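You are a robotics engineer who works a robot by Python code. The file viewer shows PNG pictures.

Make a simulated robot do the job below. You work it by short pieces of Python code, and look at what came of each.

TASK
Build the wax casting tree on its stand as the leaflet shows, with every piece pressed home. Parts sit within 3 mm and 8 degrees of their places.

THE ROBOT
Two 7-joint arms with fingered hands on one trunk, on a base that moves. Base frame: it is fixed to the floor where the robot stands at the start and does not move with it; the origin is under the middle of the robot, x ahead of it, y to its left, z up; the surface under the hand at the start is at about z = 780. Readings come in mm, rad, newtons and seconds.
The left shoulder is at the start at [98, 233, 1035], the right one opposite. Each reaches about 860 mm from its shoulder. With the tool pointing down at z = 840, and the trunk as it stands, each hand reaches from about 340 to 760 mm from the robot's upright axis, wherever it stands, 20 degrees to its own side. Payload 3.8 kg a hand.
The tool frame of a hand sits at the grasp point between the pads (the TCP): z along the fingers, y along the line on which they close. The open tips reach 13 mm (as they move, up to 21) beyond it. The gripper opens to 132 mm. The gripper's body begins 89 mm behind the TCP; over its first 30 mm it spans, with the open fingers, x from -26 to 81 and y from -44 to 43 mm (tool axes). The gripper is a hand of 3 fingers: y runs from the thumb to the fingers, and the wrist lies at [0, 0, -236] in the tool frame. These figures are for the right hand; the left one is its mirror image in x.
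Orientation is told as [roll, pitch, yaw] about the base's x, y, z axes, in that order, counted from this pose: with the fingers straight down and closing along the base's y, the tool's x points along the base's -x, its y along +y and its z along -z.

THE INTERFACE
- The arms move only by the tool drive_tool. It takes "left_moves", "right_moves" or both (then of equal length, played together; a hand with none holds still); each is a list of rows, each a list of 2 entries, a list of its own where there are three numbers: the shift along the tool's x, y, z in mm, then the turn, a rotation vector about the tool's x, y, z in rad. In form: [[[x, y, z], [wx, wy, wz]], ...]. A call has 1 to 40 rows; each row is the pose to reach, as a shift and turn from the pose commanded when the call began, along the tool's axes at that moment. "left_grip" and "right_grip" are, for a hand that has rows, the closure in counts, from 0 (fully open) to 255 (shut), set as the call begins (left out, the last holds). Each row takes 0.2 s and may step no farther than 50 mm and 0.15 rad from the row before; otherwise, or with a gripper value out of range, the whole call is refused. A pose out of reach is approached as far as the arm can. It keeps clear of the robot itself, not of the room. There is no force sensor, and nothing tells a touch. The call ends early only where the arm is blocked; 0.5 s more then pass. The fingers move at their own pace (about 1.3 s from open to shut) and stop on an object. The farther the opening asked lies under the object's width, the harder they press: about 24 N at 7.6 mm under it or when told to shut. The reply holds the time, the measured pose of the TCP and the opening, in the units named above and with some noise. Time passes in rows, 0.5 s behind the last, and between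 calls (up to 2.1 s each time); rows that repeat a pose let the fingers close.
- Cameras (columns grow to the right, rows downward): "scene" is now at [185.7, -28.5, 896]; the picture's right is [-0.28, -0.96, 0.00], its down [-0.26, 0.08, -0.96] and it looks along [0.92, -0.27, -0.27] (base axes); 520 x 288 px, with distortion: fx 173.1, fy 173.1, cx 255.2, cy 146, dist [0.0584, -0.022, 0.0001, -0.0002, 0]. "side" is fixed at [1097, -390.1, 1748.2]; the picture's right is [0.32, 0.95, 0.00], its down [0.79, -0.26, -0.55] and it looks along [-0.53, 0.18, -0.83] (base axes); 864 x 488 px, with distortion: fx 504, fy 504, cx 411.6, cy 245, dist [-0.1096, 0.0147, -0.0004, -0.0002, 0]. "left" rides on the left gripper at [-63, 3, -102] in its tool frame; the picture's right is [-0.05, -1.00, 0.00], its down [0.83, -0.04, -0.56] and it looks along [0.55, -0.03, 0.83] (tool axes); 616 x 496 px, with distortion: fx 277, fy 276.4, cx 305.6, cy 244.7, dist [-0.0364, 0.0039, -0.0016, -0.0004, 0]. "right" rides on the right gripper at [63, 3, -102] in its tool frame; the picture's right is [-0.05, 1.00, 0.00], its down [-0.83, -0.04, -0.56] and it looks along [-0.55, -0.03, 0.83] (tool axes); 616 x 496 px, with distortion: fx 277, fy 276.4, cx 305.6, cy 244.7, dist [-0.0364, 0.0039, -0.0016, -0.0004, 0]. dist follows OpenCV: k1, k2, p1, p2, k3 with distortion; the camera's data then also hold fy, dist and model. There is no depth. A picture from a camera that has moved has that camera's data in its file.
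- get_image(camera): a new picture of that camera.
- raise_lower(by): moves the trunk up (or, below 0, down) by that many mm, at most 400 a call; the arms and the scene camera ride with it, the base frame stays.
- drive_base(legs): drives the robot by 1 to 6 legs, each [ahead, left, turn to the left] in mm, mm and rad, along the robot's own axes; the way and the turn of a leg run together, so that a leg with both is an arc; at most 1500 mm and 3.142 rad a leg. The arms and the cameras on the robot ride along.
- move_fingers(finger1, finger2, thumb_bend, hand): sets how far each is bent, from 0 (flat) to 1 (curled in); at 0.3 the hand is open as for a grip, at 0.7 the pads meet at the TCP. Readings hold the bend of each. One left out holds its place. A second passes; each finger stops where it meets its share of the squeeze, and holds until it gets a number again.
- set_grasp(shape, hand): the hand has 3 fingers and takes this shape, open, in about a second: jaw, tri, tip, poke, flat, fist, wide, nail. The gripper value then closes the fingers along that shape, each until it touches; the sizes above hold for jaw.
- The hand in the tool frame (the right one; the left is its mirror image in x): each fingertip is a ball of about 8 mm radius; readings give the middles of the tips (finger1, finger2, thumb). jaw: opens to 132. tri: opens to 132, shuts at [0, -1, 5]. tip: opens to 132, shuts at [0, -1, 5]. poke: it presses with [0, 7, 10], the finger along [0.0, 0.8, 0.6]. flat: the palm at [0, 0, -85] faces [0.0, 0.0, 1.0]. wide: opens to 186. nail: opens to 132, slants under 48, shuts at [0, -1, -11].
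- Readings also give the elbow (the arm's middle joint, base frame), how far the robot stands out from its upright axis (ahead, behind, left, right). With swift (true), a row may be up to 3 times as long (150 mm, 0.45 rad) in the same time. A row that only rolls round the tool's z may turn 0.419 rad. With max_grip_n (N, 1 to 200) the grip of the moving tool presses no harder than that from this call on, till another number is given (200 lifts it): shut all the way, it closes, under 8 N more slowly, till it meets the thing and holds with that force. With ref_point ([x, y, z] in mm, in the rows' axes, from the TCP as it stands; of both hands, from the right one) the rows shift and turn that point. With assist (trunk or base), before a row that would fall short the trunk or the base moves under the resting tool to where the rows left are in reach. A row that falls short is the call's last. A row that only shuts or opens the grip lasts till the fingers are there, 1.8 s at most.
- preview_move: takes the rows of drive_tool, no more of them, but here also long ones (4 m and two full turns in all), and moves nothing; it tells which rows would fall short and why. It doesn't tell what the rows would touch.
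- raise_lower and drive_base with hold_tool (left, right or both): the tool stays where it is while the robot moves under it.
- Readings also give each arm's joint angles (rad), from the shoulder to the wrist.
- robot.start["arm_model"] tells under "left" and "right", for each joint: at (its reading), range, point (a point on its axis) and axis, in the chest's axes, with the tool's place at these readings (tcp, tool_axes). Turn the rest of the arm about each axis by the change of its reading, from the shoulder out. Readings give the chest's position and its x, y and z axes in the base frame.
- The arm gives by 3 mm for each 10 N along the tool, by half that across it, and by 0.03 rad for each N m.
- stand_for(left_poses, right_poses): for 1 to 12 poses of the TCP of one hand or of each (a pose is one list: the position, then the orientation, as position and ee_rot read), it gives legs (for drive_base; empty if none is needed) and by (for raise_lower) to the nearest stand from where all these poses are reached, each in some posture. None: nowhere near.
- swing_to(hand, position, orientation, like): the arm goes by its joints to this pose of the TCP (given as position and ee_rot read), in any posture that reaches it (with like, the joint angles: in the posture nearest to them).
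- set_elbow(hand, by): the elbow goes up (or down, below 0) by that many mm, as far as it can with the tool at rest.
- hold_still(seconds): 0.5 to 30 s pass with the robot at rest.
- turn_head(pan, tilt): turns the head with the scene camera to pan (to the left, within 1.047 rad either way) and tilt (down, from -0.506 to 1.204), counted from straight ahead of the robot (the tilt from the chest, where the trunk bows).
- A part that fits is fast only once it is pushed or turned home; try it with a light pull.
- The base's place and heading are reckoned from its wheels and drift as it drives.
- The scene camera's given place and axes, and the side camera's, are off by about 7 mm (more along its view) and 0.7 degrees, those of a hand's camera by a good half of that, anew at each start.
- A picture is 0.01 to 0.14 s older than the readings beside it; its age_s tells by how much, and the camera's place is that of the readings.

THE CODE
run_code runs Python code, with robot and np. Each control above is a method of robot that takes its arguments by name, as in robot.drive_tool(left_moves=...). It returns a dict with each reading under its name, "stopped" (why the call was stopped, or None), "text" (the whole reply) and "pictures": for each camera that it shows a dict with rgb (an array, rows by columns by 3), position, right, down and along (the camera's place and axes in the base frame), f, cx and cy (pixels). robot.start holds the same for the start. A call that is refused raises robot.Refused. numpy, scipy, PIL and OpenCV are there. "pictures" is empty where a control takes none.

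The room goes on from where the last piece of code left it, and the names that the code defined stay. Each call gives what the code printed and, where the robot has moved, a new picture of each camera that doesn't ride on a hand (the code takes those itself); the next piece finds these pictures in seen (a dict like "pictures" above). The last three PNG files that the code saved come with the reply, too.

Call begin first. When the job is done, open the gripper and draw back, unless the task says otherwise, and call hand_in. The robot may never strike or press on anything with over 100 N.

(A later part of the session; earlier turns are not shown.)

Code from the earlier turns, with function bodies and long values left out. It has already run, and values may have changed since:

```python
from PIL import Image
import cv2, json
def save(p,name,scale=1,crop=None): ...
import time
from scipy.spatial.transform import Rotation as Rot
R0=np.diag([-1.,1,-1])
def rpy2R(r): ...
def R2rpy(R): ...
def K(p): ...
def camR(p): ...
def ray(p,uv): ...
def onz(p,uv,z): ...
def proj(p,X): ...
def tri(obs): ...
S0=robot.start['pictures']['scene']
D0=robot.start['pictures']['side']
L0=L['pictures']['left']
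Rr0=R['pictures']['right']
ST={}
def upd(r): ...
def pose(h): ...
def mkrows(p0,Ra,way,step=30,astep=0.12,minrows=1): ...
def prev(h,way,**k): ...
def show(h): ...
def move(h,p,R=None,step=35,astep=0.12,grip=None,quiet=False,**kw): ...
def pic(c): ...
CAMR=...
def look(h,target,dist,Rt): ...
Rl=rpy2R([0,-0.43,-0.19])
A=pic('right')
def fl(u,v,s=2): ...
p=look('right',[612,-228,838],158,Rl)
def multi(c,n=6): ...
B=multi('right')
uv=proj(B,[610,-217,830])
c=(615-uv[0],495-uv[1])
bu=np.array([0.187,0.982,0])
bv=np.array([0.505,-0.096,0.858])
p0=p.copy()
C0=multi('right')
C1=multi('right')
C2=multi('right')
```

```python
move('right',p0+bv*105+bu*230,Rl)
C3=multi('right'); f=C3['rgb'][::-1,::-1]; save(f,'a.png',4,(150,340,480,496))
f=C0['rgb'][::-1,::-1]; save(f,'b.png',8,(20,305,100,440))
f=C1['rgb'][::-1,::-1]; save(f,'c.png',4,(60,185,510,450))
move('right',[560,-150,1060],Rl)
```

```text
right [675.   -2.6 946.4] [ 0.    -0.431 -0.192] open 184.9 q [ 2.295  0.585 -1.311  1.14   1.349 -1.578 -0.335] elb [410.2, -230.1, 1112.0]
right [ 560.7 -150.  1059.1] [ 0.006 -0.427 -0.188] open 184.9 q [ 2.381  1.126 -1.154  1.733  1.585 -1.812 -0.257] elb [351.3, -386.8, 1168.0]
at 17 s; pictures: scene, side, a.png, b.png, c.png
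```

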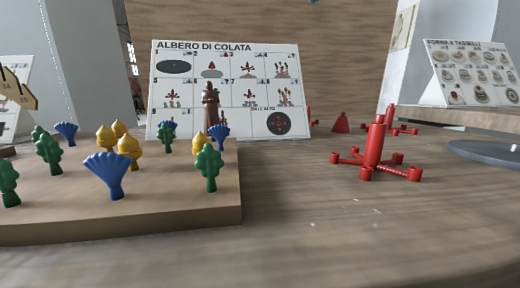

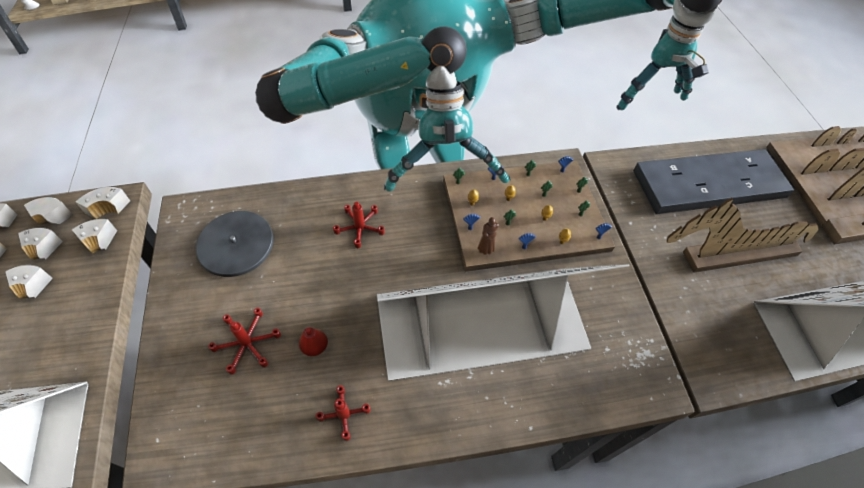

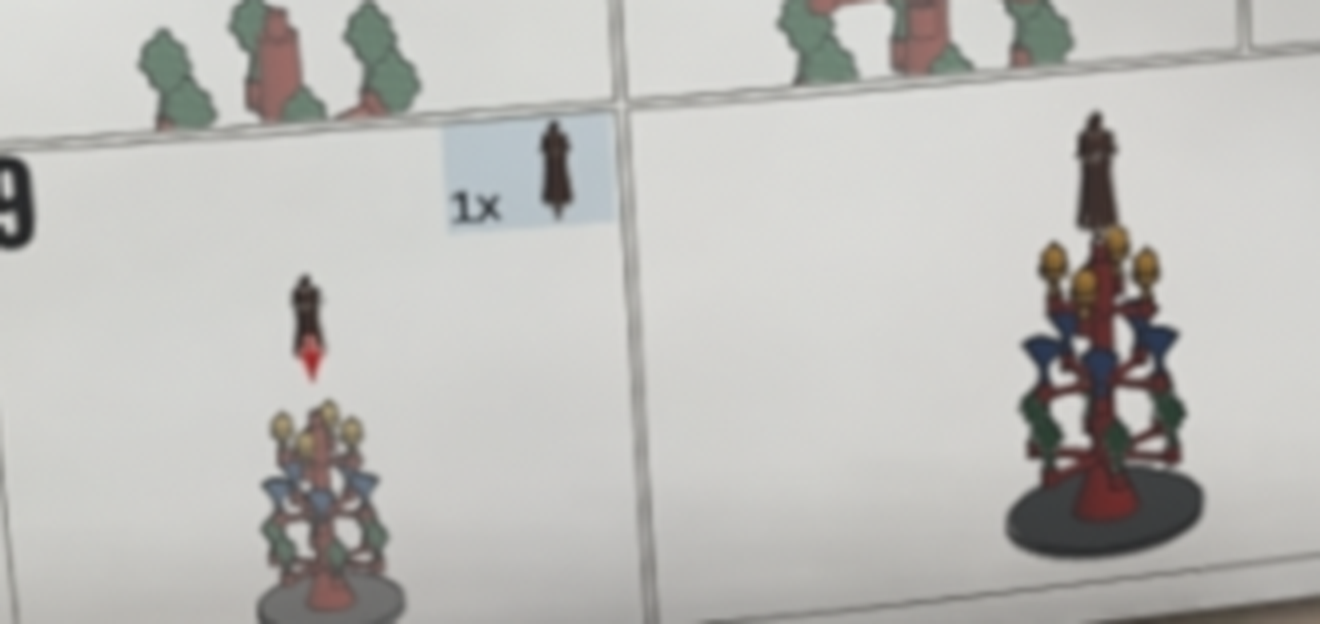

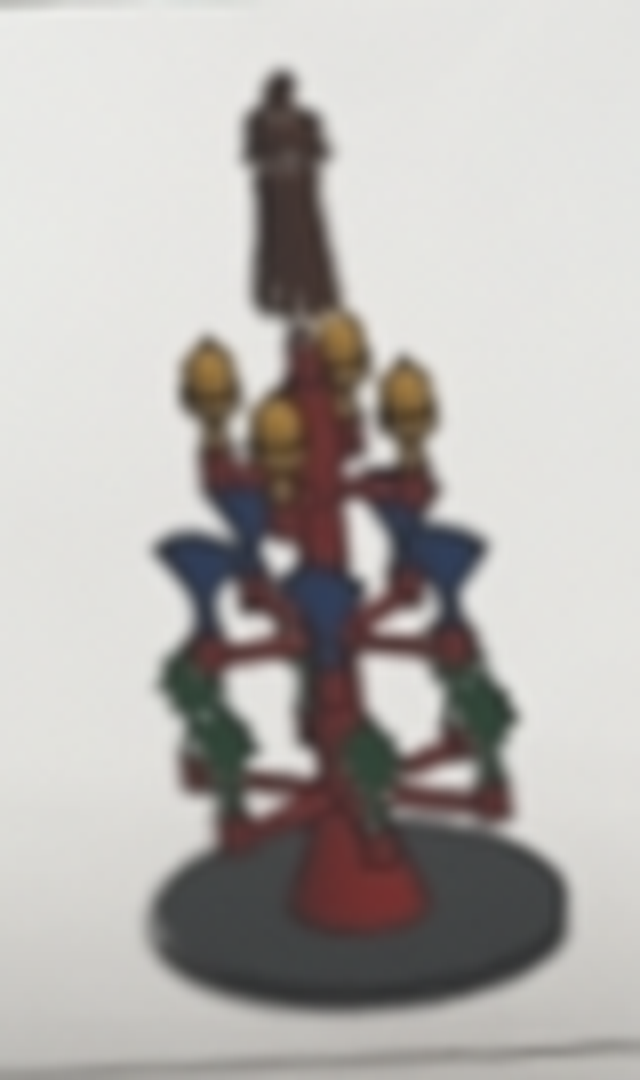

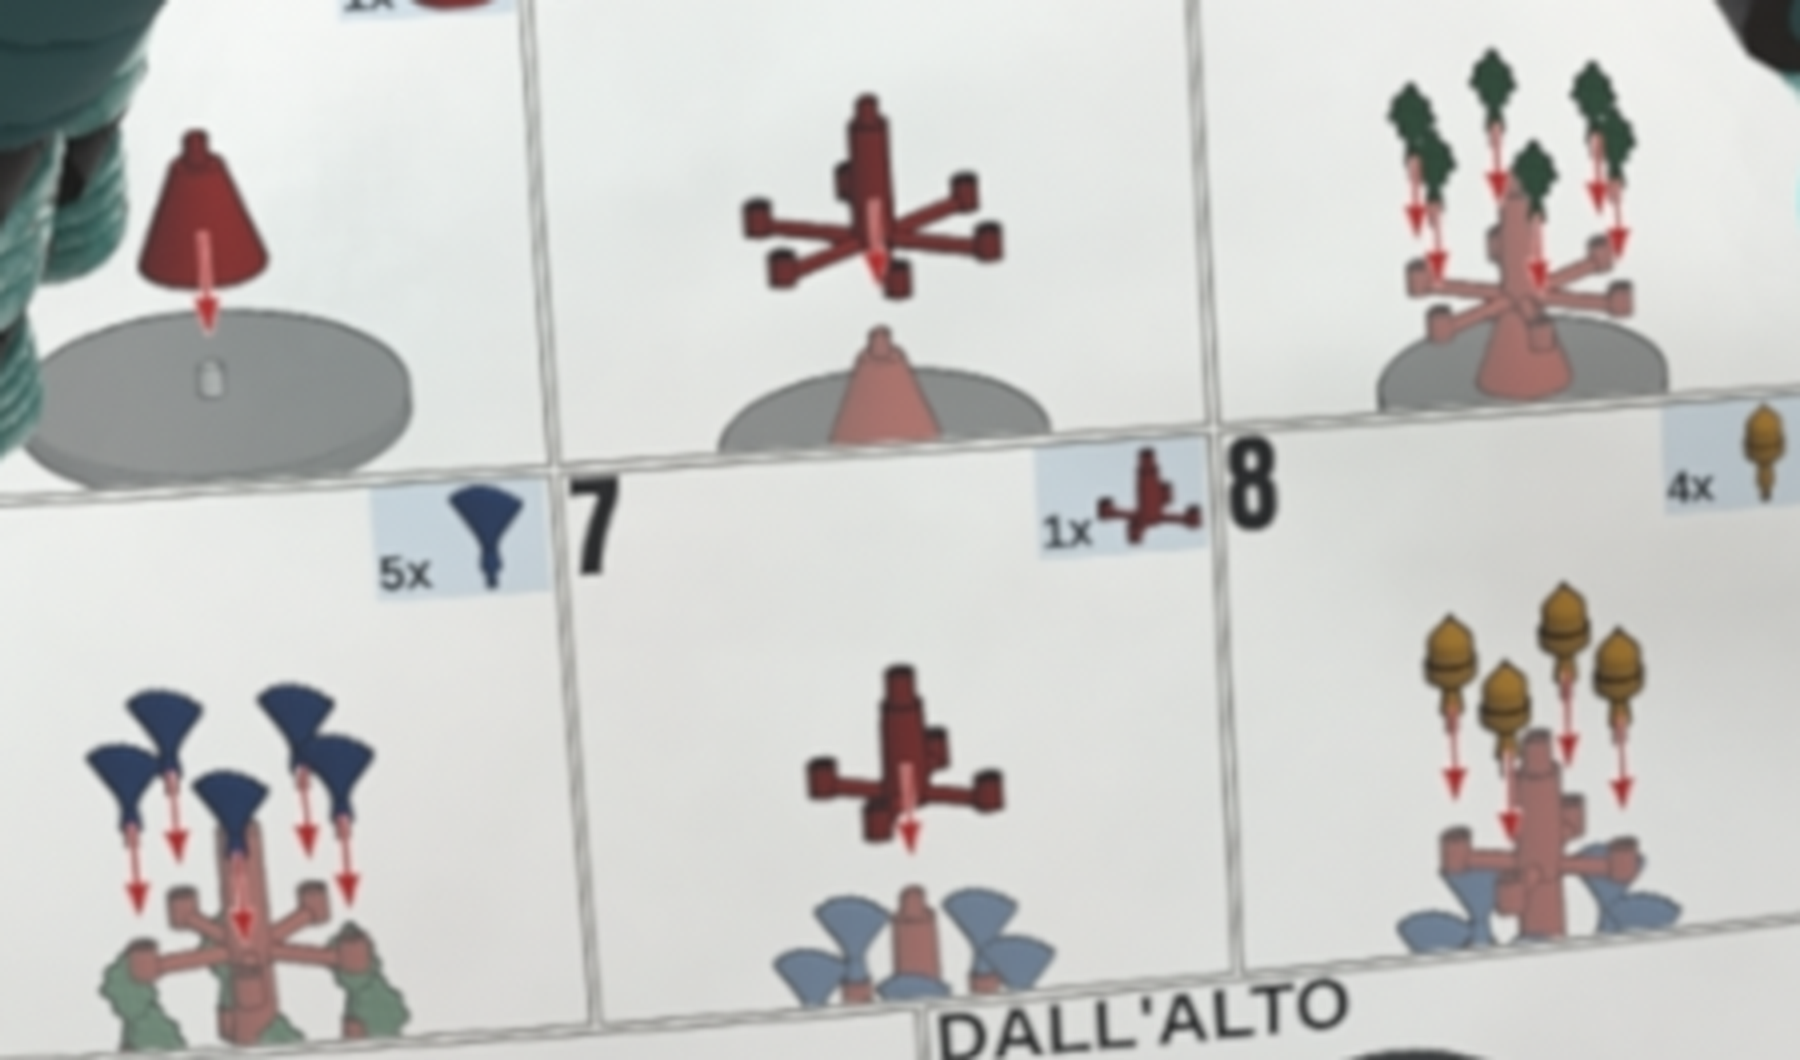

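```python
move('right',[480,-200,1040],rpy2R([0,-0.2,0]))
upd(robot.set_grasp(shape='jaw',hand='right'))
r=upd(robot.drive_base(legs=[[0,0,-0.188],[0,-290,0]]));print(r['text'])
```

```text
right [ 481.8 -199.3 1040.5] [-0.001 -0.196 -0.002] open 184.9 q [ 2.354  1.346 -1.133  1.887  1.887 -1.831 -0.435] elb [310.5, -444.6, 1159.5]
time_s: 22.9
left_position: [479.2, -50.3, 1081.3]
left_ee_rot: [-0.001, 0.0, -0.196]
left_opening: 132.0
left_shape: jaw
left_bend: [0.3, 0.3, 0.3]
left_fingertips: [[-11.6, 74.2, 5.6], [11.0, 74.1, 4.5], [0.0, -74.5, 3.7]]
left_joint angles: [2.594, 1.524, -1.463, 1.56, -1.134, 2.004, -0.895]
left_elbow: [291.1, 134.4, 1183.7]
right_position: [379.3, -571.1, 1040.5]
right_ee_rot: [-0.004, -0.195, -0.197]
right_opening: 131.4
right_shape: jaw
right_bend: [0.29, 0.29, 0.3]
right_fingertips: [[11.9, 74.7, 4.7], [-12.3, 75.4, 5.5], [-0.5, -75.2, 4.0]]
right_joint angles: [2.354, 1.344, -1.134, 1.885, 1.887, -1.834, -0.435]
right_elbow: [161.2, -780.4, 1161.5]
trunk travel left (down, up): [-330.0, 152.0]
robot x, y, heading: [-56.0, -279.9, -0.2]
stands out: [567.0, 282.0, 547.0, 512.0]
chest position: [-4.5, -292.6, 1029.8]
chest axes: [[0.8444, -0.1674, -0.5088], [0.1943, 0.9809, -0.0003], [0.4992, -0.0986, 0.8609]]
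head pan, tilt: [-0.286, 0.276]
at 23 s; pictures: scene, side
```

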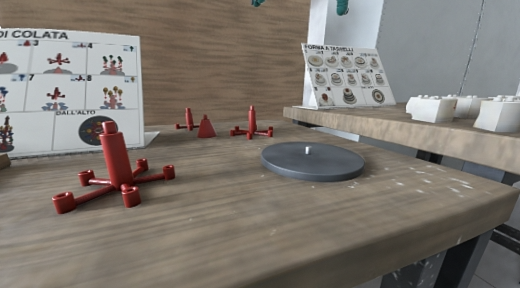

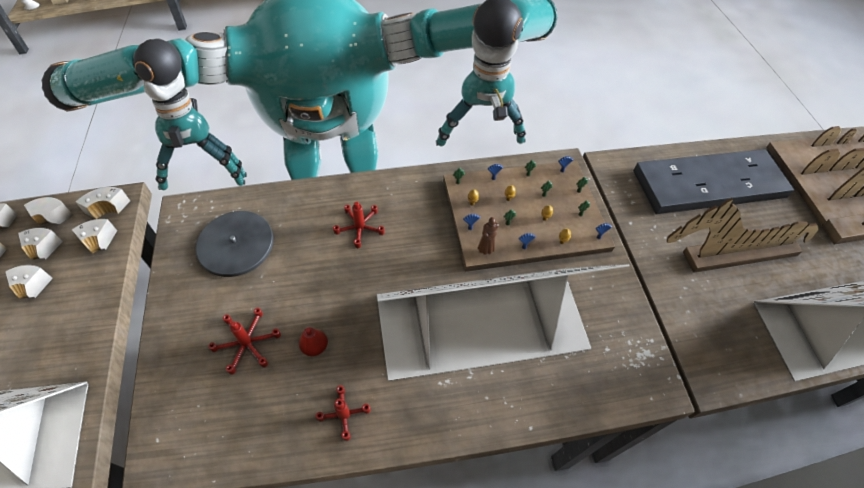

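```python
HW=-0.195; OW=np.array([-56,-284,0.]); RW=Rot.from_euler('z',HW).as_matrix()
def b2w(p): return RW.T@(np.array(p,float)-OW)
def w2b(p): return RW@np.array(p,float)+OW
def pose(h): return b2w(ST[h+'_position']),RW.T@rpy2R(ST[h+'_ee_rot'])
def cw(P):
    q=dict(P);q['position']=b2w(P['position'])
    for k in('right','down','along'):q[k]=RW.T@np.array(P[k])
    return q
def pic(c): return cw(robot.get_image(camera=c)['pictures'][c])
def show(h):
    p,R=pose(h);print(h,p.round(1),R2rpy(R),'open',ST[h+'_opening'],'q',np.array(ST[h+'_joint angles']).round(2),'elb',b2w(ST[h+'_elbow']).round())
def swing(h,p,R,like=None):
    a=dict(hand=h,position=w2b(p).tolist(),orientation=R2rpy(RW@R).tolist())
    if like is not None:a['like']=[float(x) for x in like]
    r=upd(robot.swing_to(**a));show(h);return r
AM=robot.start['arm_model']
def chest(): return b2w(ST['chest position']),RW.T@np.array(ST['chest axes']).T
def fk(h,q,ch=None,pts=False):
    m=AM[h];Rc=np.eye(3);t=np.zeros(3);P=[]
    for i in range(7):
        pt=np.array(m['point'][i]);ax=np.array(m['axis'][i]);P.append(Rc@pt+t)
        Ri=Rot.from_rotvec(ax/np.linalg.norm(ax)*(q[i]-m['at'][i])).as_matrix()
        t=t+Rc@(pt-Ri@pt);Rc=Rc@Ri
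    p=Rc@np.array(m['tcp'])+t;R=Rc@np.array(m['tool_axes']).T
    c,Rch=ch or chest()
    if pts:return c+Rch@p,Rch@R,[c+Rch@x for x in P]
    return c+Rch@p,Rch@R
from scipy.optimize import least_squares
def ik(h,p,R,q0=None,ch=None,w=0.5,mg=0.03):
    q0=np.array(ST[h+'_joint angles'] if q0 is None else q0,float);rg=np.array(AM[h]['range']);lo=rg[:,0]+mg;hi=rg[:,1]-mg
    ch=ch or chest()
    def f(q):
        a,B=fk(h,q,ch);return np.r_[a-p,200*Rot.from_matrix(B.T@R).as_rotvec(),w*(q-q0)]
    s=least_squares(f,np.clip(q0,lo+1e-4,hi-1e-4),bounds=(lo,hi),max_nfev=60)
    return s.x,np.linalg.norm(s.fun[:6])
for h in('left','right'):
    show(h);a,B=fk(h,ST[h+'_joint angles']);print(a,R2rpy(B))
Dw=cw(D0)
for n,uv in dict(stand=(233,240),s5=(359,230),s6=(244,343),cone=(313,343),s4=(343,414),leafR=(378,300),tab1=(163,196),tab2=(585,153)).items(): print(n,onz(Dw,uv,780))
for uv in[(444,176),(579,149),(613,247),(465,267)]:print(onz(Dw,uv,800))
print(chest())
for yaw in(1.57,-1.57):
  for p in [(340,320,840),(340,570,840),(560,570,840),(560,320,840),(440,-230,900),(440,-230,1060),(380,-290,900),(500,-290,900)]:
    q,e=ik('left',np.array(p),rpy2R([0,0,yaw]));print(yaw,p,q.round(2),round(e,1))
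```

```text
left [ 479.8  333.  1081.3] [-0.001  0.    -0.001] open 132.0 q [ 2.59  1.52 -1.46  1.56 -1.13  2.   -0.9 ] elb [ 259.  478. 1184.]
[ 481.732  333.546 1082.517] [-0.001  0.     0.001]
right [ 482.7 -197.3 1040.5] [-0.004 -0.195 -0.002] open 131.4 q [ 2.35  1.34 -1.13  1.88  1.89 -1.83 -0.44] elb [ 309. -445. 1162.]
[ 483.649 -197.441 1040.558] [-0.004 -0.192 -0.001]
stand [ 445.072 -213.947  780.   ]
s5 [454.725  83.915 780.   ]
s6 [ 710.51  -174.274  780.   ]
cone [727.163 -30.724 780.   ]
s4 [880.483  22.155 780.   ]
leafR [644.635 111.508 780.   ]
tab1 [ 283.783 -406.436  780.   ]
tab2 [278.423 699.764 780.   ]
[331.21  306.233 800.   ]
[280.618 676.372 800.   ]
[590.317 657.508 800.   ]
[598.466 308.854 800.   ]
(array([  52.19 ,    1.542, 1029.8  ]), array([[ 0.861,  0.001,  0.509],
       [-0.001,  1.   , -0.   ],
       [-0.509, -0.   ,  0.861]]))
1.57 (340, 320, 840) [ 2.31  1.97 -1.73  2.48 -1.38  1.41  0.96] 0.0
1.57 (340, 570, 840) [ 2.32  2.3  -1.86  1.88 -1.43  1.51  0.03] 0.0
1.57 (560, 570, 840) [ 2.08  1.56 -1.75  1.02 -1.22  1.45 -0.13] 0.0
1.57 (560, 320, 840) [ 2.22  1.42 -1.71  1.62 -1.3   1.4   0.63] 0.0
1.57 (440, -230, 900) [ 2.61  0.05 -1.66  0.91 -0.97  1.46  1.32] 0.0
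1.57 (440, -230, 1060) [ 2.81 -0.15 -1.52  0.19 -0.97  1.91  1.02] 3.7
1.57 (380, -290, 900) [ 2.66 -0.16 -1.61  0.71 -0.95  1.5   1.37] 0.0
1.57 (500, -290, 900) [ 2.53 -0.28 -1.58  0.19 -1.11  1.56  1.  ] 28.4
-1.57 (340, 320, 840) [ 2.32  1.97 -1.74  2.48 -1.39  1.41 -2.18] 0.0
-1.57 (340, 570, 840) [ 2.6   2.34 -2.03  1.93 -1.56  1.64 -2.97] 18.3
-1.57 (560, 570, 840) [ 1.54  1.6  -0.94  1.25 -1.56  1.57 -2.97] 32.9
-1.57 (560, 320, 840) [ 2.1   1.42 -1.55  1.62 -1.35  1.46 -2.49] 0.0
-1.57 (440, -230, 900) [ 2.48  0.04 -1.41  0.9  -1.25  1.59 -1.75] 0.0
-1.57 (440, -230, 1060) [ 2.8  -0.16 -1.42  0.19 -1.07  1.92 -2.12] 3.7
-1.57 (380, -290, 900) [ 2.56 -0.17 -1.39  0.71 -1.21  1.6  -1.72] 0.0
-1.57 (500, -290, 900) [ 2.53 -0.28 -1.58  0.19 -1.1   1.56 -2.14] 28.4
at 23 s; pictures: none, as the robot has not moved
```

```python
t=time.time();ps=[pic('left') for i in range(10)];print(time.time()-t)
print(np.std([a['position'] for a in ps],0),np.std([a['along'] for a in ps],0)*1000)
rs=[robot.hold_still(seconds=0.5) for i in range(8)]
print(np.std([a['left_position'] for a in rs],0),np.std([a['left_ee_rot'] for a in rs],0)*1000, np.std([a['robot x, y, heading'] for a in rs],0));upd(rs[-1])
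Rq=rpy2R([-0.5,0.0,1.1]);q,e=ik('left',np.array([300,380,960.]),Rq);print(q,e,Rq@CAMR['left'][:,2])
prev('left',[([400,380,1020],Rq),([330,360,960],Rq)])
```

```text
8.976750373840332
[0. 0. 0.] [0. 0. 0.]
[0.736 0.173 0.563] [0. 0. 0.] [0. 0. 0.]
[ 2.796  2.536 -1.571  2.469 -1.162  1.695  0.125] 17.427541753320135 [ 0.129 -0.683 -0.714]
every row is in reach
left fingertips at the last pose, as now bent (base frame): [[296.0, 54.0, 920.0], [281.0, 35.0, 920.0], [391.0, -36.0, 992.0]]
at 27 s; pictures: scene, side
```

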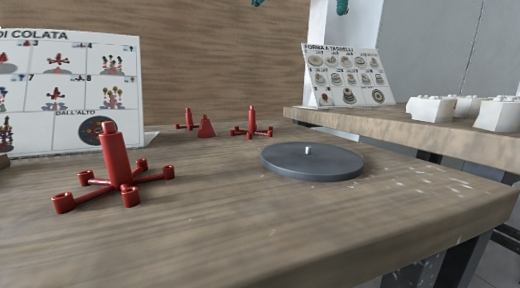

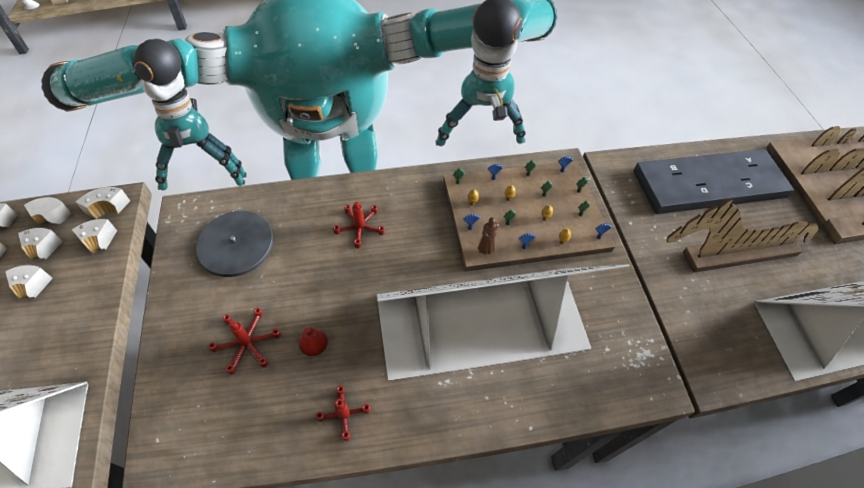

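```python
for a in rs:print(a['time_s'],a['left_position'],a['right_position'],a['left_ee_rot'],a['chest position'],a['left_joint angles'])
print(np.abs(ps[0]['rgb'].astype(int)-ps[1]['rgb']).mean())
Rq=rpy2R([-0.45,0.0,1.0])
move('left',[400,400,1020],Rq);move('left',[340,380,990],Rq)
P=pic('left');save(P,'a.png',1.5)
```

```text
23.4 [479.1, -50.8, 1081.4] [379.2, -571.6, 1040.5] [-0.001, 0.0, -0.196] [-4.6, -293.1, 1029.8] [2.594, 1.524, -1.463, 1.56, -1.134, 2.004, -0.895]
24.0 [479.1, -50.8, 1081.4] [379.2, -571.6, 1040.5] [-0.001, 0.0, -0.196] [-5.4, -293.0, 1030.2] [2.594, 1.524, -1.463, 1.56, -1.134, 2.004, -0.895]
24.5 [480.8, -51.2, 1082.7] [379.2, -571.6, 1040.5] [-0.001, 0.0, -0.196] [-5.4, -293.0, 1030.2] [2.594, 1.524, -1.463, 1.56, -1.134, 2.004, -0.895]
25.0 [480.8, -51.2, 1082.7] [380.7, -572.1, 1041.0] [-0.001, 0.0, -0.196] [-5.4, -293.0, 1030.2] [2.594, 1.524, -1.463, 1.56, -1.134, 2.004, -0.895]
25.5 [480.8, -51.2, 1082.7] [380.7, -572.1, 1041.0] [-0.001, 0.0, -0.196] [-5.4, -293.0, 1030.2] [2.594, 1.524, -1.463, 1.56, -1.134, 2.004, -0.895]
26.0 [480.8, -51.2, 1082.7] [380.7, -572.1, 1041.0] [-0.001, 0.0, -0.196] [-5.4, -293.0, 1030.2] [2.594, 1.524, -1.463, 1.56, -1.134, 2.004, -0.895]
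26.5 [480.8, -51.2, 1082.7] [380.7, -572.0, 1041.0] [-0.001, 0.0, -0.196] [-5.4, -293.0, 1030.2] [2.594, 1.524, -1.463, 1.56, -1.134, 2.004, -0.895]
27.0 [480.8, -51.2, 1082.7] [380.7, -572.1, 1041.0] [-0.001, 0.0, -0.196] [-5.4, -293.0, 1030.2] [2.594, 1.524, -1.463, 1.56, -1.134, 2.004, -0.895]
7.212291404831728
left [ 399.2  399.6 1019.1] [-0.452 -0.002  0.999] open 132.0 q [ 2.57  2.23 -1.48  2.1  -1.12  1.57 -0.09] elb [  67.  552. 1093.]
left [340.8 381.3 990.3] [-0.448 -0.     1.002] open 132.0 q [ 2.56  2.41 -1.41  2.31 -1.07  1.58 -0.04] elb [  14.  545. 1062.]
at 30 s; pictures: scene, side, a.png
```

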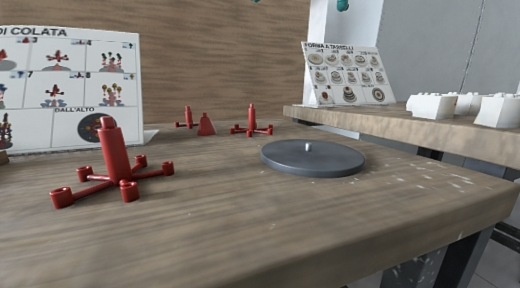

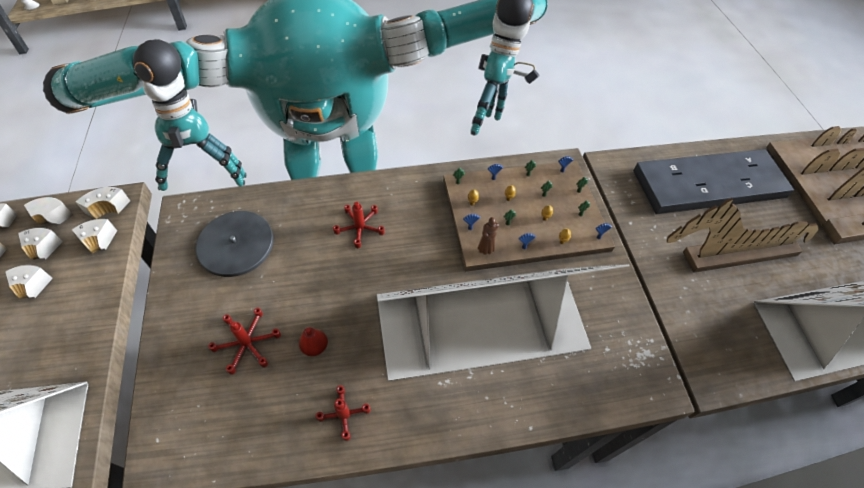

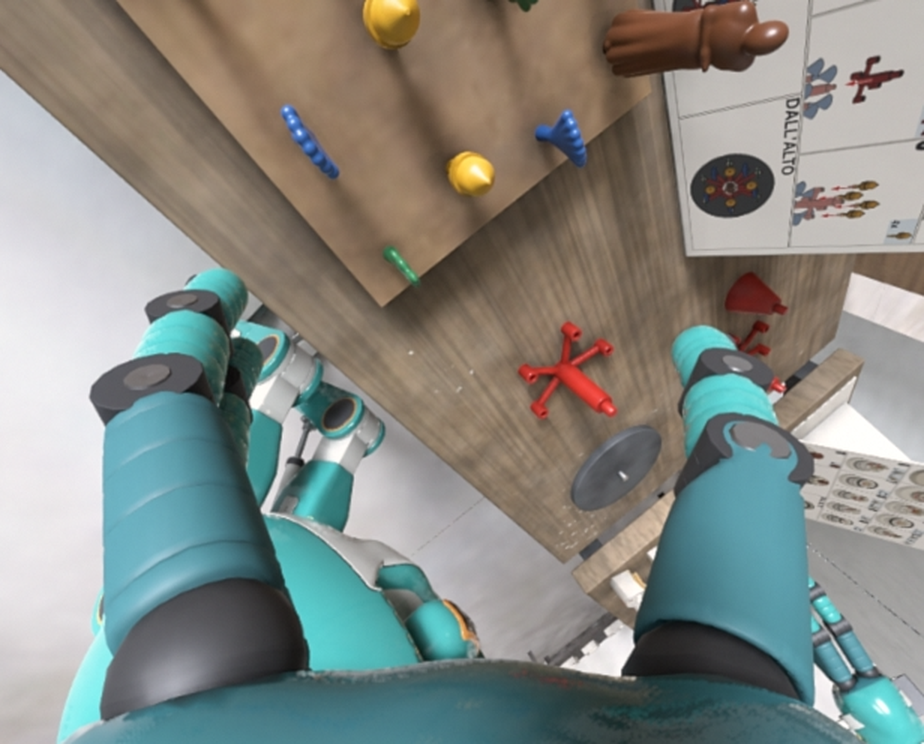

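```python
move('left',[430,380,1040],rpy2R([0,0,1.0]))
r=upd(robot.drive_base(legs=[[65,-15,0]]));print(ST['robot x, y, heading'],b2w(ST['robot x, y, heading'][:2]+[0]),chest())
show('left');show('right')
def Rcam(h,az,el,roll=0):
    # tool orientation whose camera looks toward azimuth az, el below horizontal, with the hand above the line of sight
    tilt=np.pi/2-el-0.59
    if h=='right': return Rot.from_euler('z',az).as_matrix()@Rot.from_euler('y',-tilt).as_matrix()@Rot.from_euler('z',roll).as_matrix()@R0
    return Rot.from_euler('z',az).as_matrix()@Rot.from_euler('y',-tilt).as_matrix()@Rot.from_euler('z',np.pi+roll).as_matrix()@R0
views=[((450,-150,790),330,0,1.2),((450,-150,790),300,0.8,1.1),((450,-150,790),300,1.6,1.0),((450,-150,790),330,2.3,1.1),((560,-120,790),300,1.2,1.35),((600,-120,790),330,0.4,0.9),((600,-100,790),330,-0.5,1.0),((520,-100,790),330,-1.2,1.2),((480,-50,790),330,-0.6,1.4)]
q=None
for t,d,az,el in views:
    Rt=Rcam('right',az,el);p=look('right',t,d,Rt);q,e=ik('right',p,Rt,q);print(p.round(),q.round(2),round(e,1))
```

```text
left [ 430.1  378.4 1040.6] [0.004 0.007 0.999] open 132.0 q [ 2.44  1.76 -1.32  1.79 -1.13  2.    0.09] elb [ 204.  523. 1143.]
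[4.5, -312.5, -0.192] [ 64.876 -16.237   0.   ] (array([ 115.913,  -12.986, 1024.9  ]), array([[ 0.858,  0.   ,  0.514],
       [-0.   ,  1.   , -0.   ],
       [-0.514, -0.   ,  0.858]]))
left [ 493.2  365.2 1038.8] [0.001 0.003 1.   ] open 132.0 q [ 2.44  1.77 -1.32  1.8  -1.13  1.99  0.09] elb [ 266.  509. 1141.]
right [ 547.1 -211.8 1041.7] [-0.004 -0.196 -0.002] open 131.4 q [ 2.37  1.34 -1.13  1.88  1.89 -1.85 -0.44] elb [ 377. -458. 1157.]
[ 371. -143.  985.] [ 2.39  1.26 -1.17  2.21  2.36 -1.7   0.01] 0.0
[ 387. -206.  949.] [ 2.23  1.41 -1.07  2.36  2.18 -1.78 -0.84] 0.0
[ 447. -250.  940.] [ 2.07  1.57 -1.01  2.26  2.01 -1.76 -1.93] 0.0
[ 510. -228.  976.] [ 2.14  1.35 -1.    2.04  1.88 -1.91 -2.63] 0.0
[ 539. -157.  965.] [ 2.43  0.95 -1.47  1.65  1.98 -1.98 -1.55] 0.0
[ 475. -165.  953.] [ 2.46  1.36 -1.41  2.18  2.   -1.55 -0.61] 0.0
[502. -38. 965.] [ 2.6   0.92 -1.56  1.8   2.12 -1.5   0.32] 0.0
[498. -24. 985.] [ 2.65  1.   -1.62  1.8   2.27 -1.35  0.91] 0.0
[452. -23. 997.] [ 2.5   0.99 -1.44  1.75  2.43 -1.49  0.34] 0.0
at 33 s; pictures: scene, side
```

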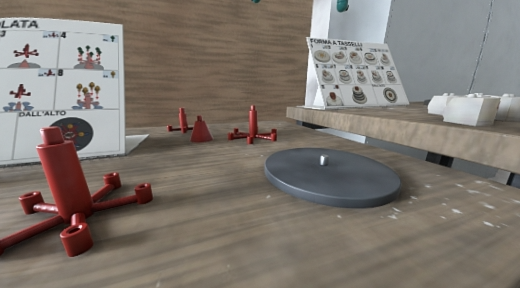

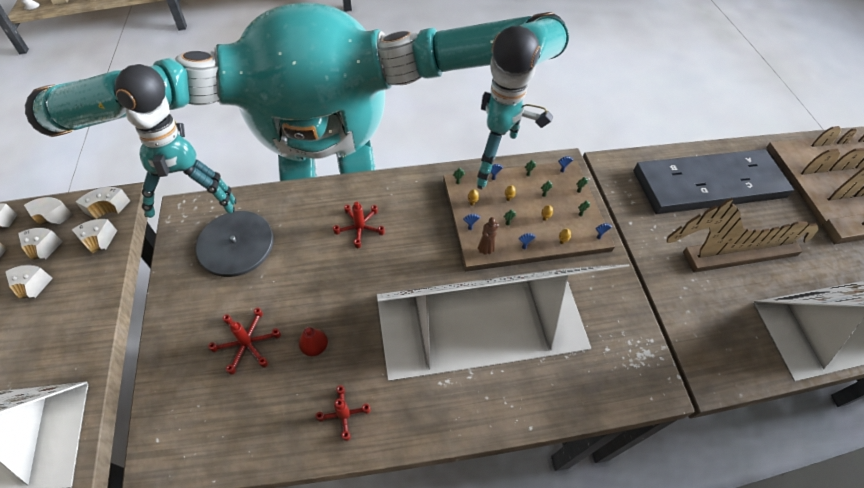

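```python
upd(robot.set_grasp(shape='wide',hand='right'))
views+= [((445,-214,790),230,-0.3,1.2),((445,-214,790),220,0.5,0.8),((445,-214,790),220,1.5,0.7),((480,-214,790),230,2.2,1.0),((600,-200,790),260,1.0,1.0)]
CAL={'right':[],'left':[]}
for t,d,az,el in views:
    Rt=Rcam('right',az,el);p=look('right',t,d,Rt)
    r=move('right',p,Rt,quiet=True);upd(robot.hold_still(seconds=0.5));print(p.round(),(pose('right')[0]-p).round(1))
    P=multi('right',2);P['tool']=pose('right');CAL['right'].append(P)
def sheet(ims,name,cols=4,sc=0.6):
    ims=[cv2.resize(i,None,fx=sc,fy=sc,interpolation=cv2.INTER_AREA if sc<1 else cv2.INTER_CUBIC) for i in ims]
    H=max(i.shape[0] for i in ims);W=max(i.shape[1] for i in ims);rows=(len(ims)+cols-1)//cols
    o=np.zeros((rows*H,cols*W,3),np.uint8)
    for k,i in enumerate(ims):o[k//cols*H:k//cols*H+i.shape[0],k%cols*W:k%cols*W+i.shape[1]]=i
    Image.fromarray(o).save(name)
sheet([P['rgb'] for P in CAL['right']],'a.png')
```

```text
[ 371. -143.  985.] [-2.   0.2  1.6]
[ 387. -206.  949.] [ 1.1  0.1 -0.5]
[ 447. -250.  940.] [ 0.5 -0.9 -1. ]
[ 510. -228.  976.] [-1.9 -0.   0.2]
[ 539. -157.  965.] [ 0.9  0.5 -0.5]
[ 475. -165.  953.] [ 0.8 -0.2  0.8]
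[502. -38. 965.] [-0.6  3.  -0. ]
[498. -24. 985.] [-0.4 -0.2  0.3]
[452. -23. 997.] [ 1.3 -2.4 -1.8]
[ 405. -198.  891.] [ 0.5  1.9 -0.5]
[ 380. -245.  859.] [13.  21.2 14.6]
[ 436. -292.  852.] [-1.9  2.3 -0.2]
[ 513. -267.  881.] [ 0.6 -0.1  1.9]
[ 554. -263.  906.] [-0.7 -0.5 -0.4]
at 68 s; pictures: scene, side, a.png
```

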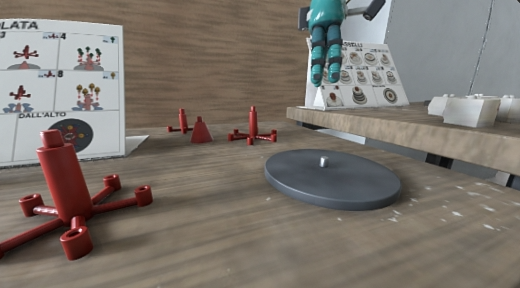

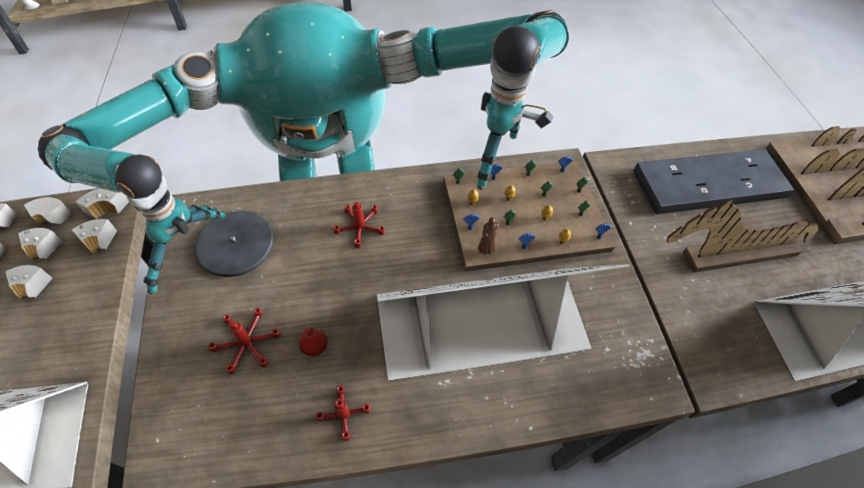

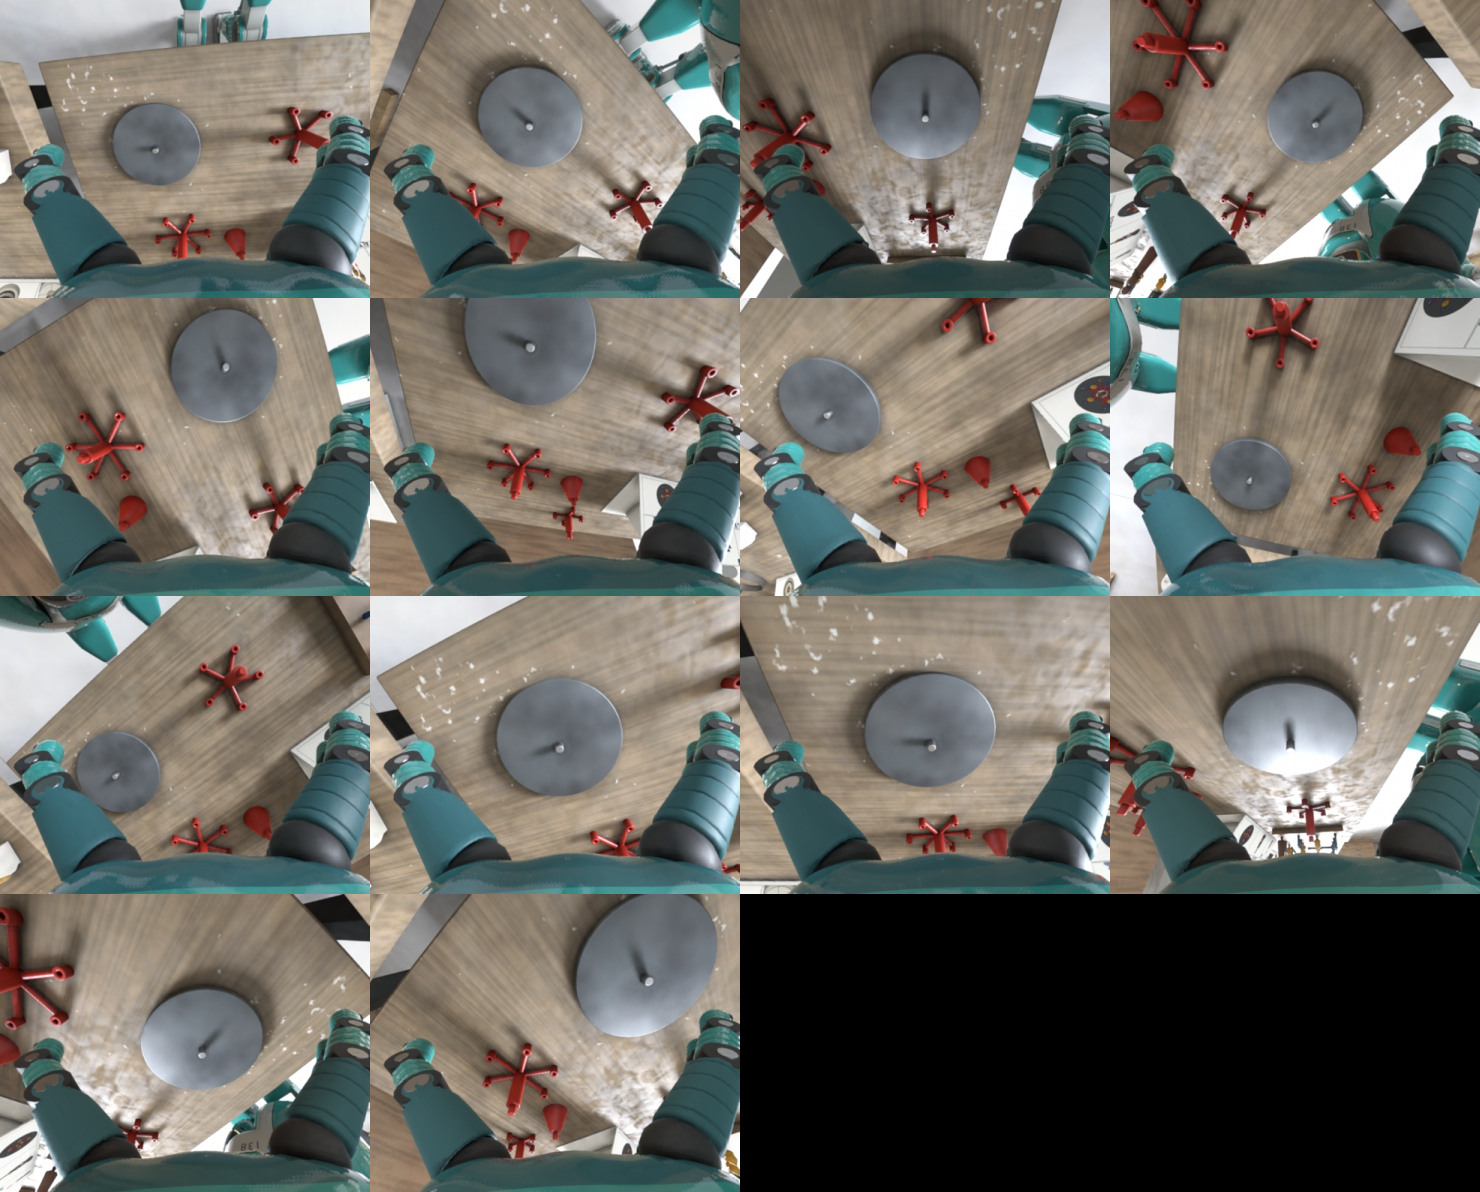

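```python
def handmask(h,shape='wide'):
    m=np.full((496,616),255,np.uint8)
    if h=='right':
        cv2.fillPoly(m,[np.array([(15,265),(60,232),(115,232),(125,300),(220,400),(250,420),(440,420),(465,370),(520,230),(535,180),(616,180),(616,496),(0,496)])],0)
    else:
        cv2.fillPoly(m,[np.array([(616-x,y) for x,y in [(15,265),(60,232),(115,232),(125,300),(220,400),(250,420),(440,420),(465,370),(520,230),(535,180),(616,180),(616,496),(0,496)]])],0)
    return m
def ortho(P,z,xr,yr,res=1.0,mask=None):
    xs=np.arange(xr[0],xr[1],res);ys=np.arange(yr[0],yr[1],res);X,Y=np.meshgrid(xs,ys,indexing='ij')
    G=np.stack([X,Y,np.full_like(X,z)],-1).reshape(-1,3);uv,dep=projf(P,G)
    uv[dep<20]=-100;uv=uv.reshape(len(xs),len(ys),2).astype(np.float32)
    im=cv2.remap(P['rgb'],uv[...,0],uv[...,1],cv2.INTER_CUBIC)
    m=cv2.remap(mask if mask is not None else np.full(P['rgb'].shape[:2],255,np.uint8),uv[...,0],uv[...,1],cv2.INTER_NEAREST)
    return im,m>0
def projc(P,Xc):
    z=np.maximum(Xc[...,2],1e-3);x=Xc[...,0]/z;y=Xc[...,1]/z;r2=np.minimum(x*x+y*y,4);k1,k2,p1,p2,k3=P['dist']
    s=1+k1*r2+k2*r2*r2
    return np.stack([P['f']*(x*s+2*p1*x*y+p2*(r2+2*x*x))+P['cx'],P['fy']*(y*s+p1*(r2+2*y*y)+2*p2*x*y)+P['cy']],-1)
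def projf(P,X):
    Xc=(np.asarray(X,float)-P['position'])@camR(P);return projc(P,Xc),Xc[...,2]
def corr(P,d):
    q=dict(P);R=camR(P);q['position']=P['position']+R@d[:3];R=R@Rot.from_rotvec(d[3:6]).as_matrix();q['right'],q['down'],q['along']=R.T;return q
def hp(im,m):
    g=cv2.cvtColor(im,cv2.COLOR_RGB2GRAY).astype(np.float32);g=np.log(g+10);w=m.astype(np.float32)
    return (cv2.GaussianBlur(g,(0,0),0.9)-cv2.GaussianBlur(g*w,(0,0),4)/(cv2.GaussianBlur(w,(0,0),4)+1e-4))*w
def woodmask(rgb):
    a=cv2.GaussianBlur(rgb,(0,0),1).astype(float);r,g,b=a[...,0],a[...,1],a[...,2]
    bad=(r>1.45*g)|(g>1.12*r)|(b>1.03*r)&(r<170)
    return cv2.erode((~bad).astype(np.uint8)*255,np.ones((7,7)))
def ties(Ps,h,z,xr,yr,sr=10,hw=13,thr=0.6):
    O=[]
    for P in Ps:
        im,m=ortho(P,z,xr,yr,1.0,handmask(h)&woodmask(P['rgb']));m=cv2.erode(m.astype(np.uint8),np.ones((3,3)))>0
        O.append((hp(im,m),m))
    tr=[];used=np.zeros(O[0][0].shape,bool)
    for i,(g,m) in enumerate(O):
        mm=cv2.erode(m.astype(np.uint8),np.ones((2*hw+3,2*hw+3)),borderValue=0)
        c=cv2.goodFeaturesToTrack(g,60,0.03,14,mask=(mm*(~used)).astype(np.uint8),blockSize=9)
        if c is None:continue
        for u,v in c[:,0].astype(int):
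            if min(u,v)<hw+sr+1 or v>=g.shape[0]-hw-sr-1 or u>=g.shape[1]-hw-sr-1:continue
            T=g[v-hw:v+hw+1,u-hw:u+hw+1];ob=[(i,(v,u))]
            for j,(g2,m2) in enumerate(O):
                if j==i or m2[v-hw:v+hw+1,u-hw:u+hw+1].mean()<0.97:continue
                s=cv2.matchTemplate(g2[v-hw-sr:v+hw+sr+1,u-hw-sr:u+hw+sr+1],T,cv2.TM_CCOEFF_NORMED)
                a,b=np.unravel_index(s.argmax(),s.shape)
                if s.max()<thr or a in(0,2*sr) or b in(0,2*sr):continue
                cx=s[a-1,b]-2*s[a,b]+s[a+1,b];cy=s[a,b-1]-2*s[a,b]+s[a,b+1]
                if max(cx,cy)>-0.025:continue
                ob.append((j,(v+a-sr+(s[a-1,b]-s[a+1,b])/2/cx,u+b-sr+(s[a,b-1]-s[a,b+1])/2/cy)))
            if len(ob)>=3:
                used[max(0,v-8):v+9,max(0,u-8):u+9]=True
                tr.append([(j,projf(Ps[j],[xr[0]+a,yr[0]+b,z])[0]) for j,(a,b) in ob])
    return tr,O
def calib(Ps,tr,d0=np.zeros(6),z0=780.):
    n=len(Ps);I=np.array([j for t in tr for j,_ in t]);Tn=np.array([k for k,t in enumerate(tr) for _ in t])
    UV=np.array([uv for t in tr for _,uv in t]);P0=Ps[0]
    N=cv2.undistortPointsIter(UV[:,None],K(P0),P0['dist'],None,None,(3,50,1e-9))[:,0];N=np.c_[N,np.ones(len(N))]
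    cnt=np.bincount(Tn);Rs=np.array([camR(P) for P in Ps]);Cs=np.array([P['position'] for P in Ps])
    W=np.ones(len(I))
    def f(x,full=False):
        e=x[7:].reshape(n,6);Rn=Rs@Rot.from_rotvec(e[:,3:]/1000).as_matrix()
        C=Cs+np.einsum('nij,nj->ni',Rs,e[:,:3]+np.array([0,0,119.]))-Rn[:,:,2]*119+Rn@x[:3];Rn=Rn@Rot.from_rotvec(x[3:6]/1000).as_matrix()
        D=np.einsum('nij,nj->ni',Rn[I],N);X=C[I]+D*((x[6]-C[I,2])/D[:,2])[:,None]
        M=np.stack([np.bincount(Tn,X[:,k]*W)/np.bincount(Tn,W) for k in(0,1)],1);r=(X[:,:2]-M[Tn])
        if full:return r
        return np.r_[(r*np.sqrt(W)[:,None]/0.8).ravel(),(e/np.array([.55,.55,.55,2.2,2.2,2.2])).ravel(),x[:3]/4,x[3:6]/8]
    x=np.r_[d0[:3],d0[3:]*1000,z0,np.zeros(6*n)]
    for it in range(5):
        s=least_squares(f,x);x=s.x;r=np.linalg.norm(f(x,True),axis=1);W=1/(1+(r/0.6)**2)**2+1e-6
    cov=np.linalg.inv(s.jac.T@s.jac)
    print('n',len(tr),len(I),'med res',np.median(r),'x',x[:7],'sd',np.sqrt(np.diag(cov))[:7],'pose rms',x[7:].reshape(n,6).std(0))
    return np.r_[x[:3],x[3:6]/1000],x[6],x[7:].reshape(n,6)
Ps=CAL['right'];d=np.zeros(6);z=780.
for it in range(2):
    tr,O=ties([corr(P,d) for P in Ps],'right',z,(290,800),(-400,200),sr=10 if it==0 else 5)
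    d,z,e=calib(Ps,tr,d,z)
print(np.bincount([j for t in tr for j,_ in t]));print(e.round(1))
HE={'right':d};ZT=z
```

```text
n 297 1955 med res 0.1582352390376667 x [ -4.999   1.454  -6.425  -0.73    0.564   1.162 778.69 ] sd [0.372 0.541 0.998 0.731 1.156 1.76  1.009] pose rms [0.366 0.367 0.539 0.895 0.826 1.034]
n 328 2255 med res 0.15996694965752822 x [ -5.057   1.433  -6.295  -0.709   0.742   1.067 778.601] sd [0.361 0.52  0.981 0.684 1.126 1.728 0.995] pose rms [0.395 0.402 0.579 0.946 0.856 1.013]
[139 240 285 232 186 170  56  59  50 109 137 240 173 179]
[[-0.2 -0.5  1.2  1.8 -1.3  0.3]
 [ 0.3  0.2 -0.9 -0.3 -0.1  1.8]
 [-0.4  0.5  0.2 -1.6  0.7  1.5]
 [-0.9 -0.3 -0.3 -0.6 -0.5 -1.4]
 [ 0.5  0.1 -0.7  0.2 -1.  -0.3]
 [ 0.3 -0.9  0.5  0.7  1.4  1.5]
 [-0.1  0.3 -0.4  1.4  0.4 -1. ]
 [ 0.2  0.6  0.2  0.7 -0.4 -0.4]
 [-0.   0.  -0.5  0.6  0.3 -0. ]
 [ 0.1  0.2  0.6 -0.9  0.2 -0.1]
 [ 0.3  0.2 -0.6 -0.4  0.9  0. ]
 [ 0.1 -0.1 -0.1 -0.5  1.4 -1.9]
 [ 0.4  0.2  0.6 -1.3 -0.4 -0. ]
 [-0.6 -0.5  0.1  0.1 -1.2  0.1]]
at 68 s; pictures: none, as the robot has not moved
```

```python
move('right',[480,-340,1040],rpy2R([0,-0.2,0.8]))
upd(robot.set_grasp(shape='wide',hand='left'))
lviews=[((470,130,790),330,-2.2,1.1),((470,130,790),300,-1.6,1.0),((470,50,790),320,-1.0,1.1),((480,0,790),330,-0.4,1.1),((500,-100,790),330,-0.9,0.9),((480,-100,790),300,-1.6,0.9),((450,-100,790),300,-2.2,1.0),((440,20,790),310,-2.7,1.1),((400,-214,790),260,-1.6,0.9),((500,-214,790),260,-1.0,0.8),((560,-30,790),280,-1.4,1.2),((450,150,790),300,-0.3,1.2),((450,200,790),320,0.4,1.1)]
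q=None
for t,d,az,el in lviews:
    Rt=Rcam('left',az,el);p=look('left',t,d,Rt);q,e=ik('left',p,Rt,q);print(p.round(),q.round(2),round(e,1))
```

```text
right [ 479.5 -338.8 1039.7] [ 0.    -0.202  0.796] open 185.7 q [ 1.86  1.81 -0.62  1.96  2.09 -1.85 -1.54] elb [ 252. -545. 1120.]
[522. 213. 976.] [ 2.41  1.42 -1.39  2.   -1.22  1.76  0.49] 0.0
[467. 230. 940.] [ 2.39  1.6  -1.44  2.2  -1.14  1.64  1.1 ] 0.0
[414. 125. 967.] [ 2.63  1.25 -1.52  2.21 -0.94  1.61  2.05] 0.0
[387.  32. 976.] [ 2.77  0.99 -1.6   2.1  -0.8   1.44  2.73] 0.0
[412.  -0. 953.] [ 2.69  0.96 -1.54  2.16 -1.04  1.32  2.36] 0.0
[477.  14. 929.] [ 2.49  0.99 -1.5   1.99 -1.12  1.39  1.48] 0.0
[504. -16. 940.] [ 2.48  0.81 -1.45  1.78 -1.15  1.54  0.86] 0.0
[518.  64. 958.] [ 2.46  1.03 -1.4   1.94 -1.23  1.62  0.31] 0.0
[ 398. -124.  898.] [ 2.6   0.54 -1.53  1.89 -1.13  1.23  1.79] 0.0
[ 442. -133.  888.] [ 2.64  0.57 -1.65  1.88 -1.21  1.09  2.35] 0.0
[544.  29. 938.] [ 2.58  0.76 -1.68  1.59 -1.08  1.65  1.45] 0.0
[383. 164. 957.] [ 2.83  1.39 -1.84  2.27 -0.81  1.53  2.56] 0.0
[367. 158. 967.] [ 2.94  1.53 -1.97  2.28 -0.76  1.44  2.97] 44.0
at 70 s; pictures: scene, side
```

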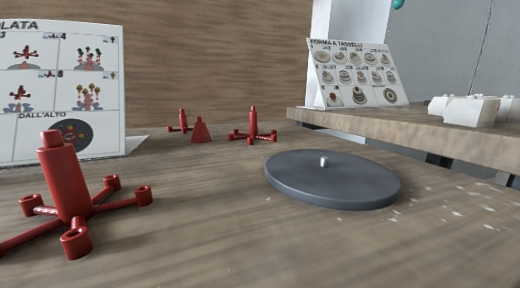

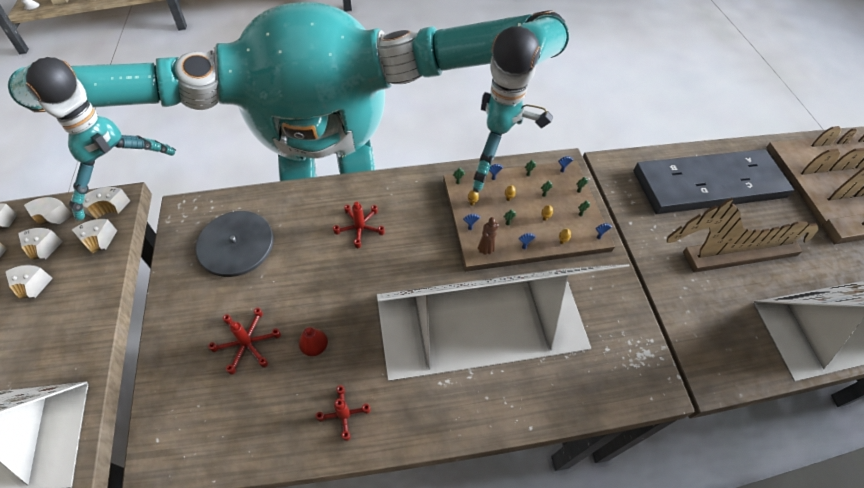

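```python
for t,d,az,el in lviews[:-1]:
    Rt=Rcam('left',az,el);p=look('left',t,d,Rt)
    r=move('left',p,Rt,quiet=True);upd(robot.hold_still(seconds=0.5));print(p.round(),(pose('left')[0]-p).round(1))
    P=multi('left',2);P['tool']=pose('left');CAL['left'].append(P)
sheet([P['rgb'] for P in CAL['left']],'a.png')
Ps=CAL['left'];d=np.zeros(6);z=779.
for it in range(2):
    tr,O=ties([corr(P,d) for P in Ps],'left',z,(290,800),(-400,280),sr=10 if it==0 else 5)
    d,z,e=calib(Ps,tr,d,z)
print(np.bincount([j for t in tr for j,_ in t]));print(e.round(1));HE['left']=d
```

```text
[522. 213. 976.] [ 0.7 -1.1 -0.1]
[467. 230. 940.] [-0.9  0.4 -0.6]
[414. 125. 967.] [-1.5  1.1  1.2]
[387.  32. 976.] [ 2.  -1.6 -0.4]
[412.  -0. 953.] [-0.1  1.1  0.5]
[477.  14. 929.] [-0.3  0.  -1.9]
[504. -16. 940.] [1.6 0.2 0.1]
[518.  64. 958.] [-1.9 -0.5  1.9]
[ 398. -124.  898.] [-1.6  1.3  0. ]
[ 442. -133.  888.] [ 0.5 -0.2 -0.5]
[544.  29. 938.] [-0.7  0.7  2.1]
[383. 164. 957.] [ 0.6 -1.5 -2.4]
n 99 645 med res 0.12713934764993523 x [ -2.482   0.792  -4.269  -0.64    1.32   -3.314 778.887] sd [0.404 0.962 1.393 0.944 1.232 1.527 1.89 ] pose rms [0.309 0.397 0.332 1.014 0.93  0.613]
n 96 602 med res 0.14255087703577227 x [ -2.472   0.672  -4.223  -0.817   1.236  -3.372 778.742] sd [0.412 0.979 1.415 0.967 1.249 1.54  1.921] pose rms [0.319 0.404 0.329 1.004 0.9   0.573]
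[53 51 57 64 45 55 59 57 39 30 39 53]
[[-0.3  0.4  0.3 -0.9 -0.8  0.8]
 [-0.4 -0.   0.4  1.4 -0.5 -1.1]
 [ 0.7  0.3  0.1  0.5  2.2  0.4]
 [-0.1 -0.6  0.3  1.  -0.5  0.5]
 [ 0.1 -0.6 -0.2  0.7  0.4 -0.1]
 [ 0.4 -0.5  0.1 -0.3  1.2 -0.8]
 [-0.2  0.4 -0.6 -1.2 -1.1  0.5]
 [ 0.1 -0.2 -0.5  0.2  0.5 -0.5]
 [ 0.1  0.3  0.5 -0.1 -0.2 -0. ]
 [-0.5 -0.   0.1  0.  -0.4 -0.1]
 [ 0.1 -0.1 -0.3  0.9 -0.5  0.6]
 [-0.1  0.7 -0.  -2.3 -0.3 -0.4]]
at 97 s; pictures: scene, side, a.png
```

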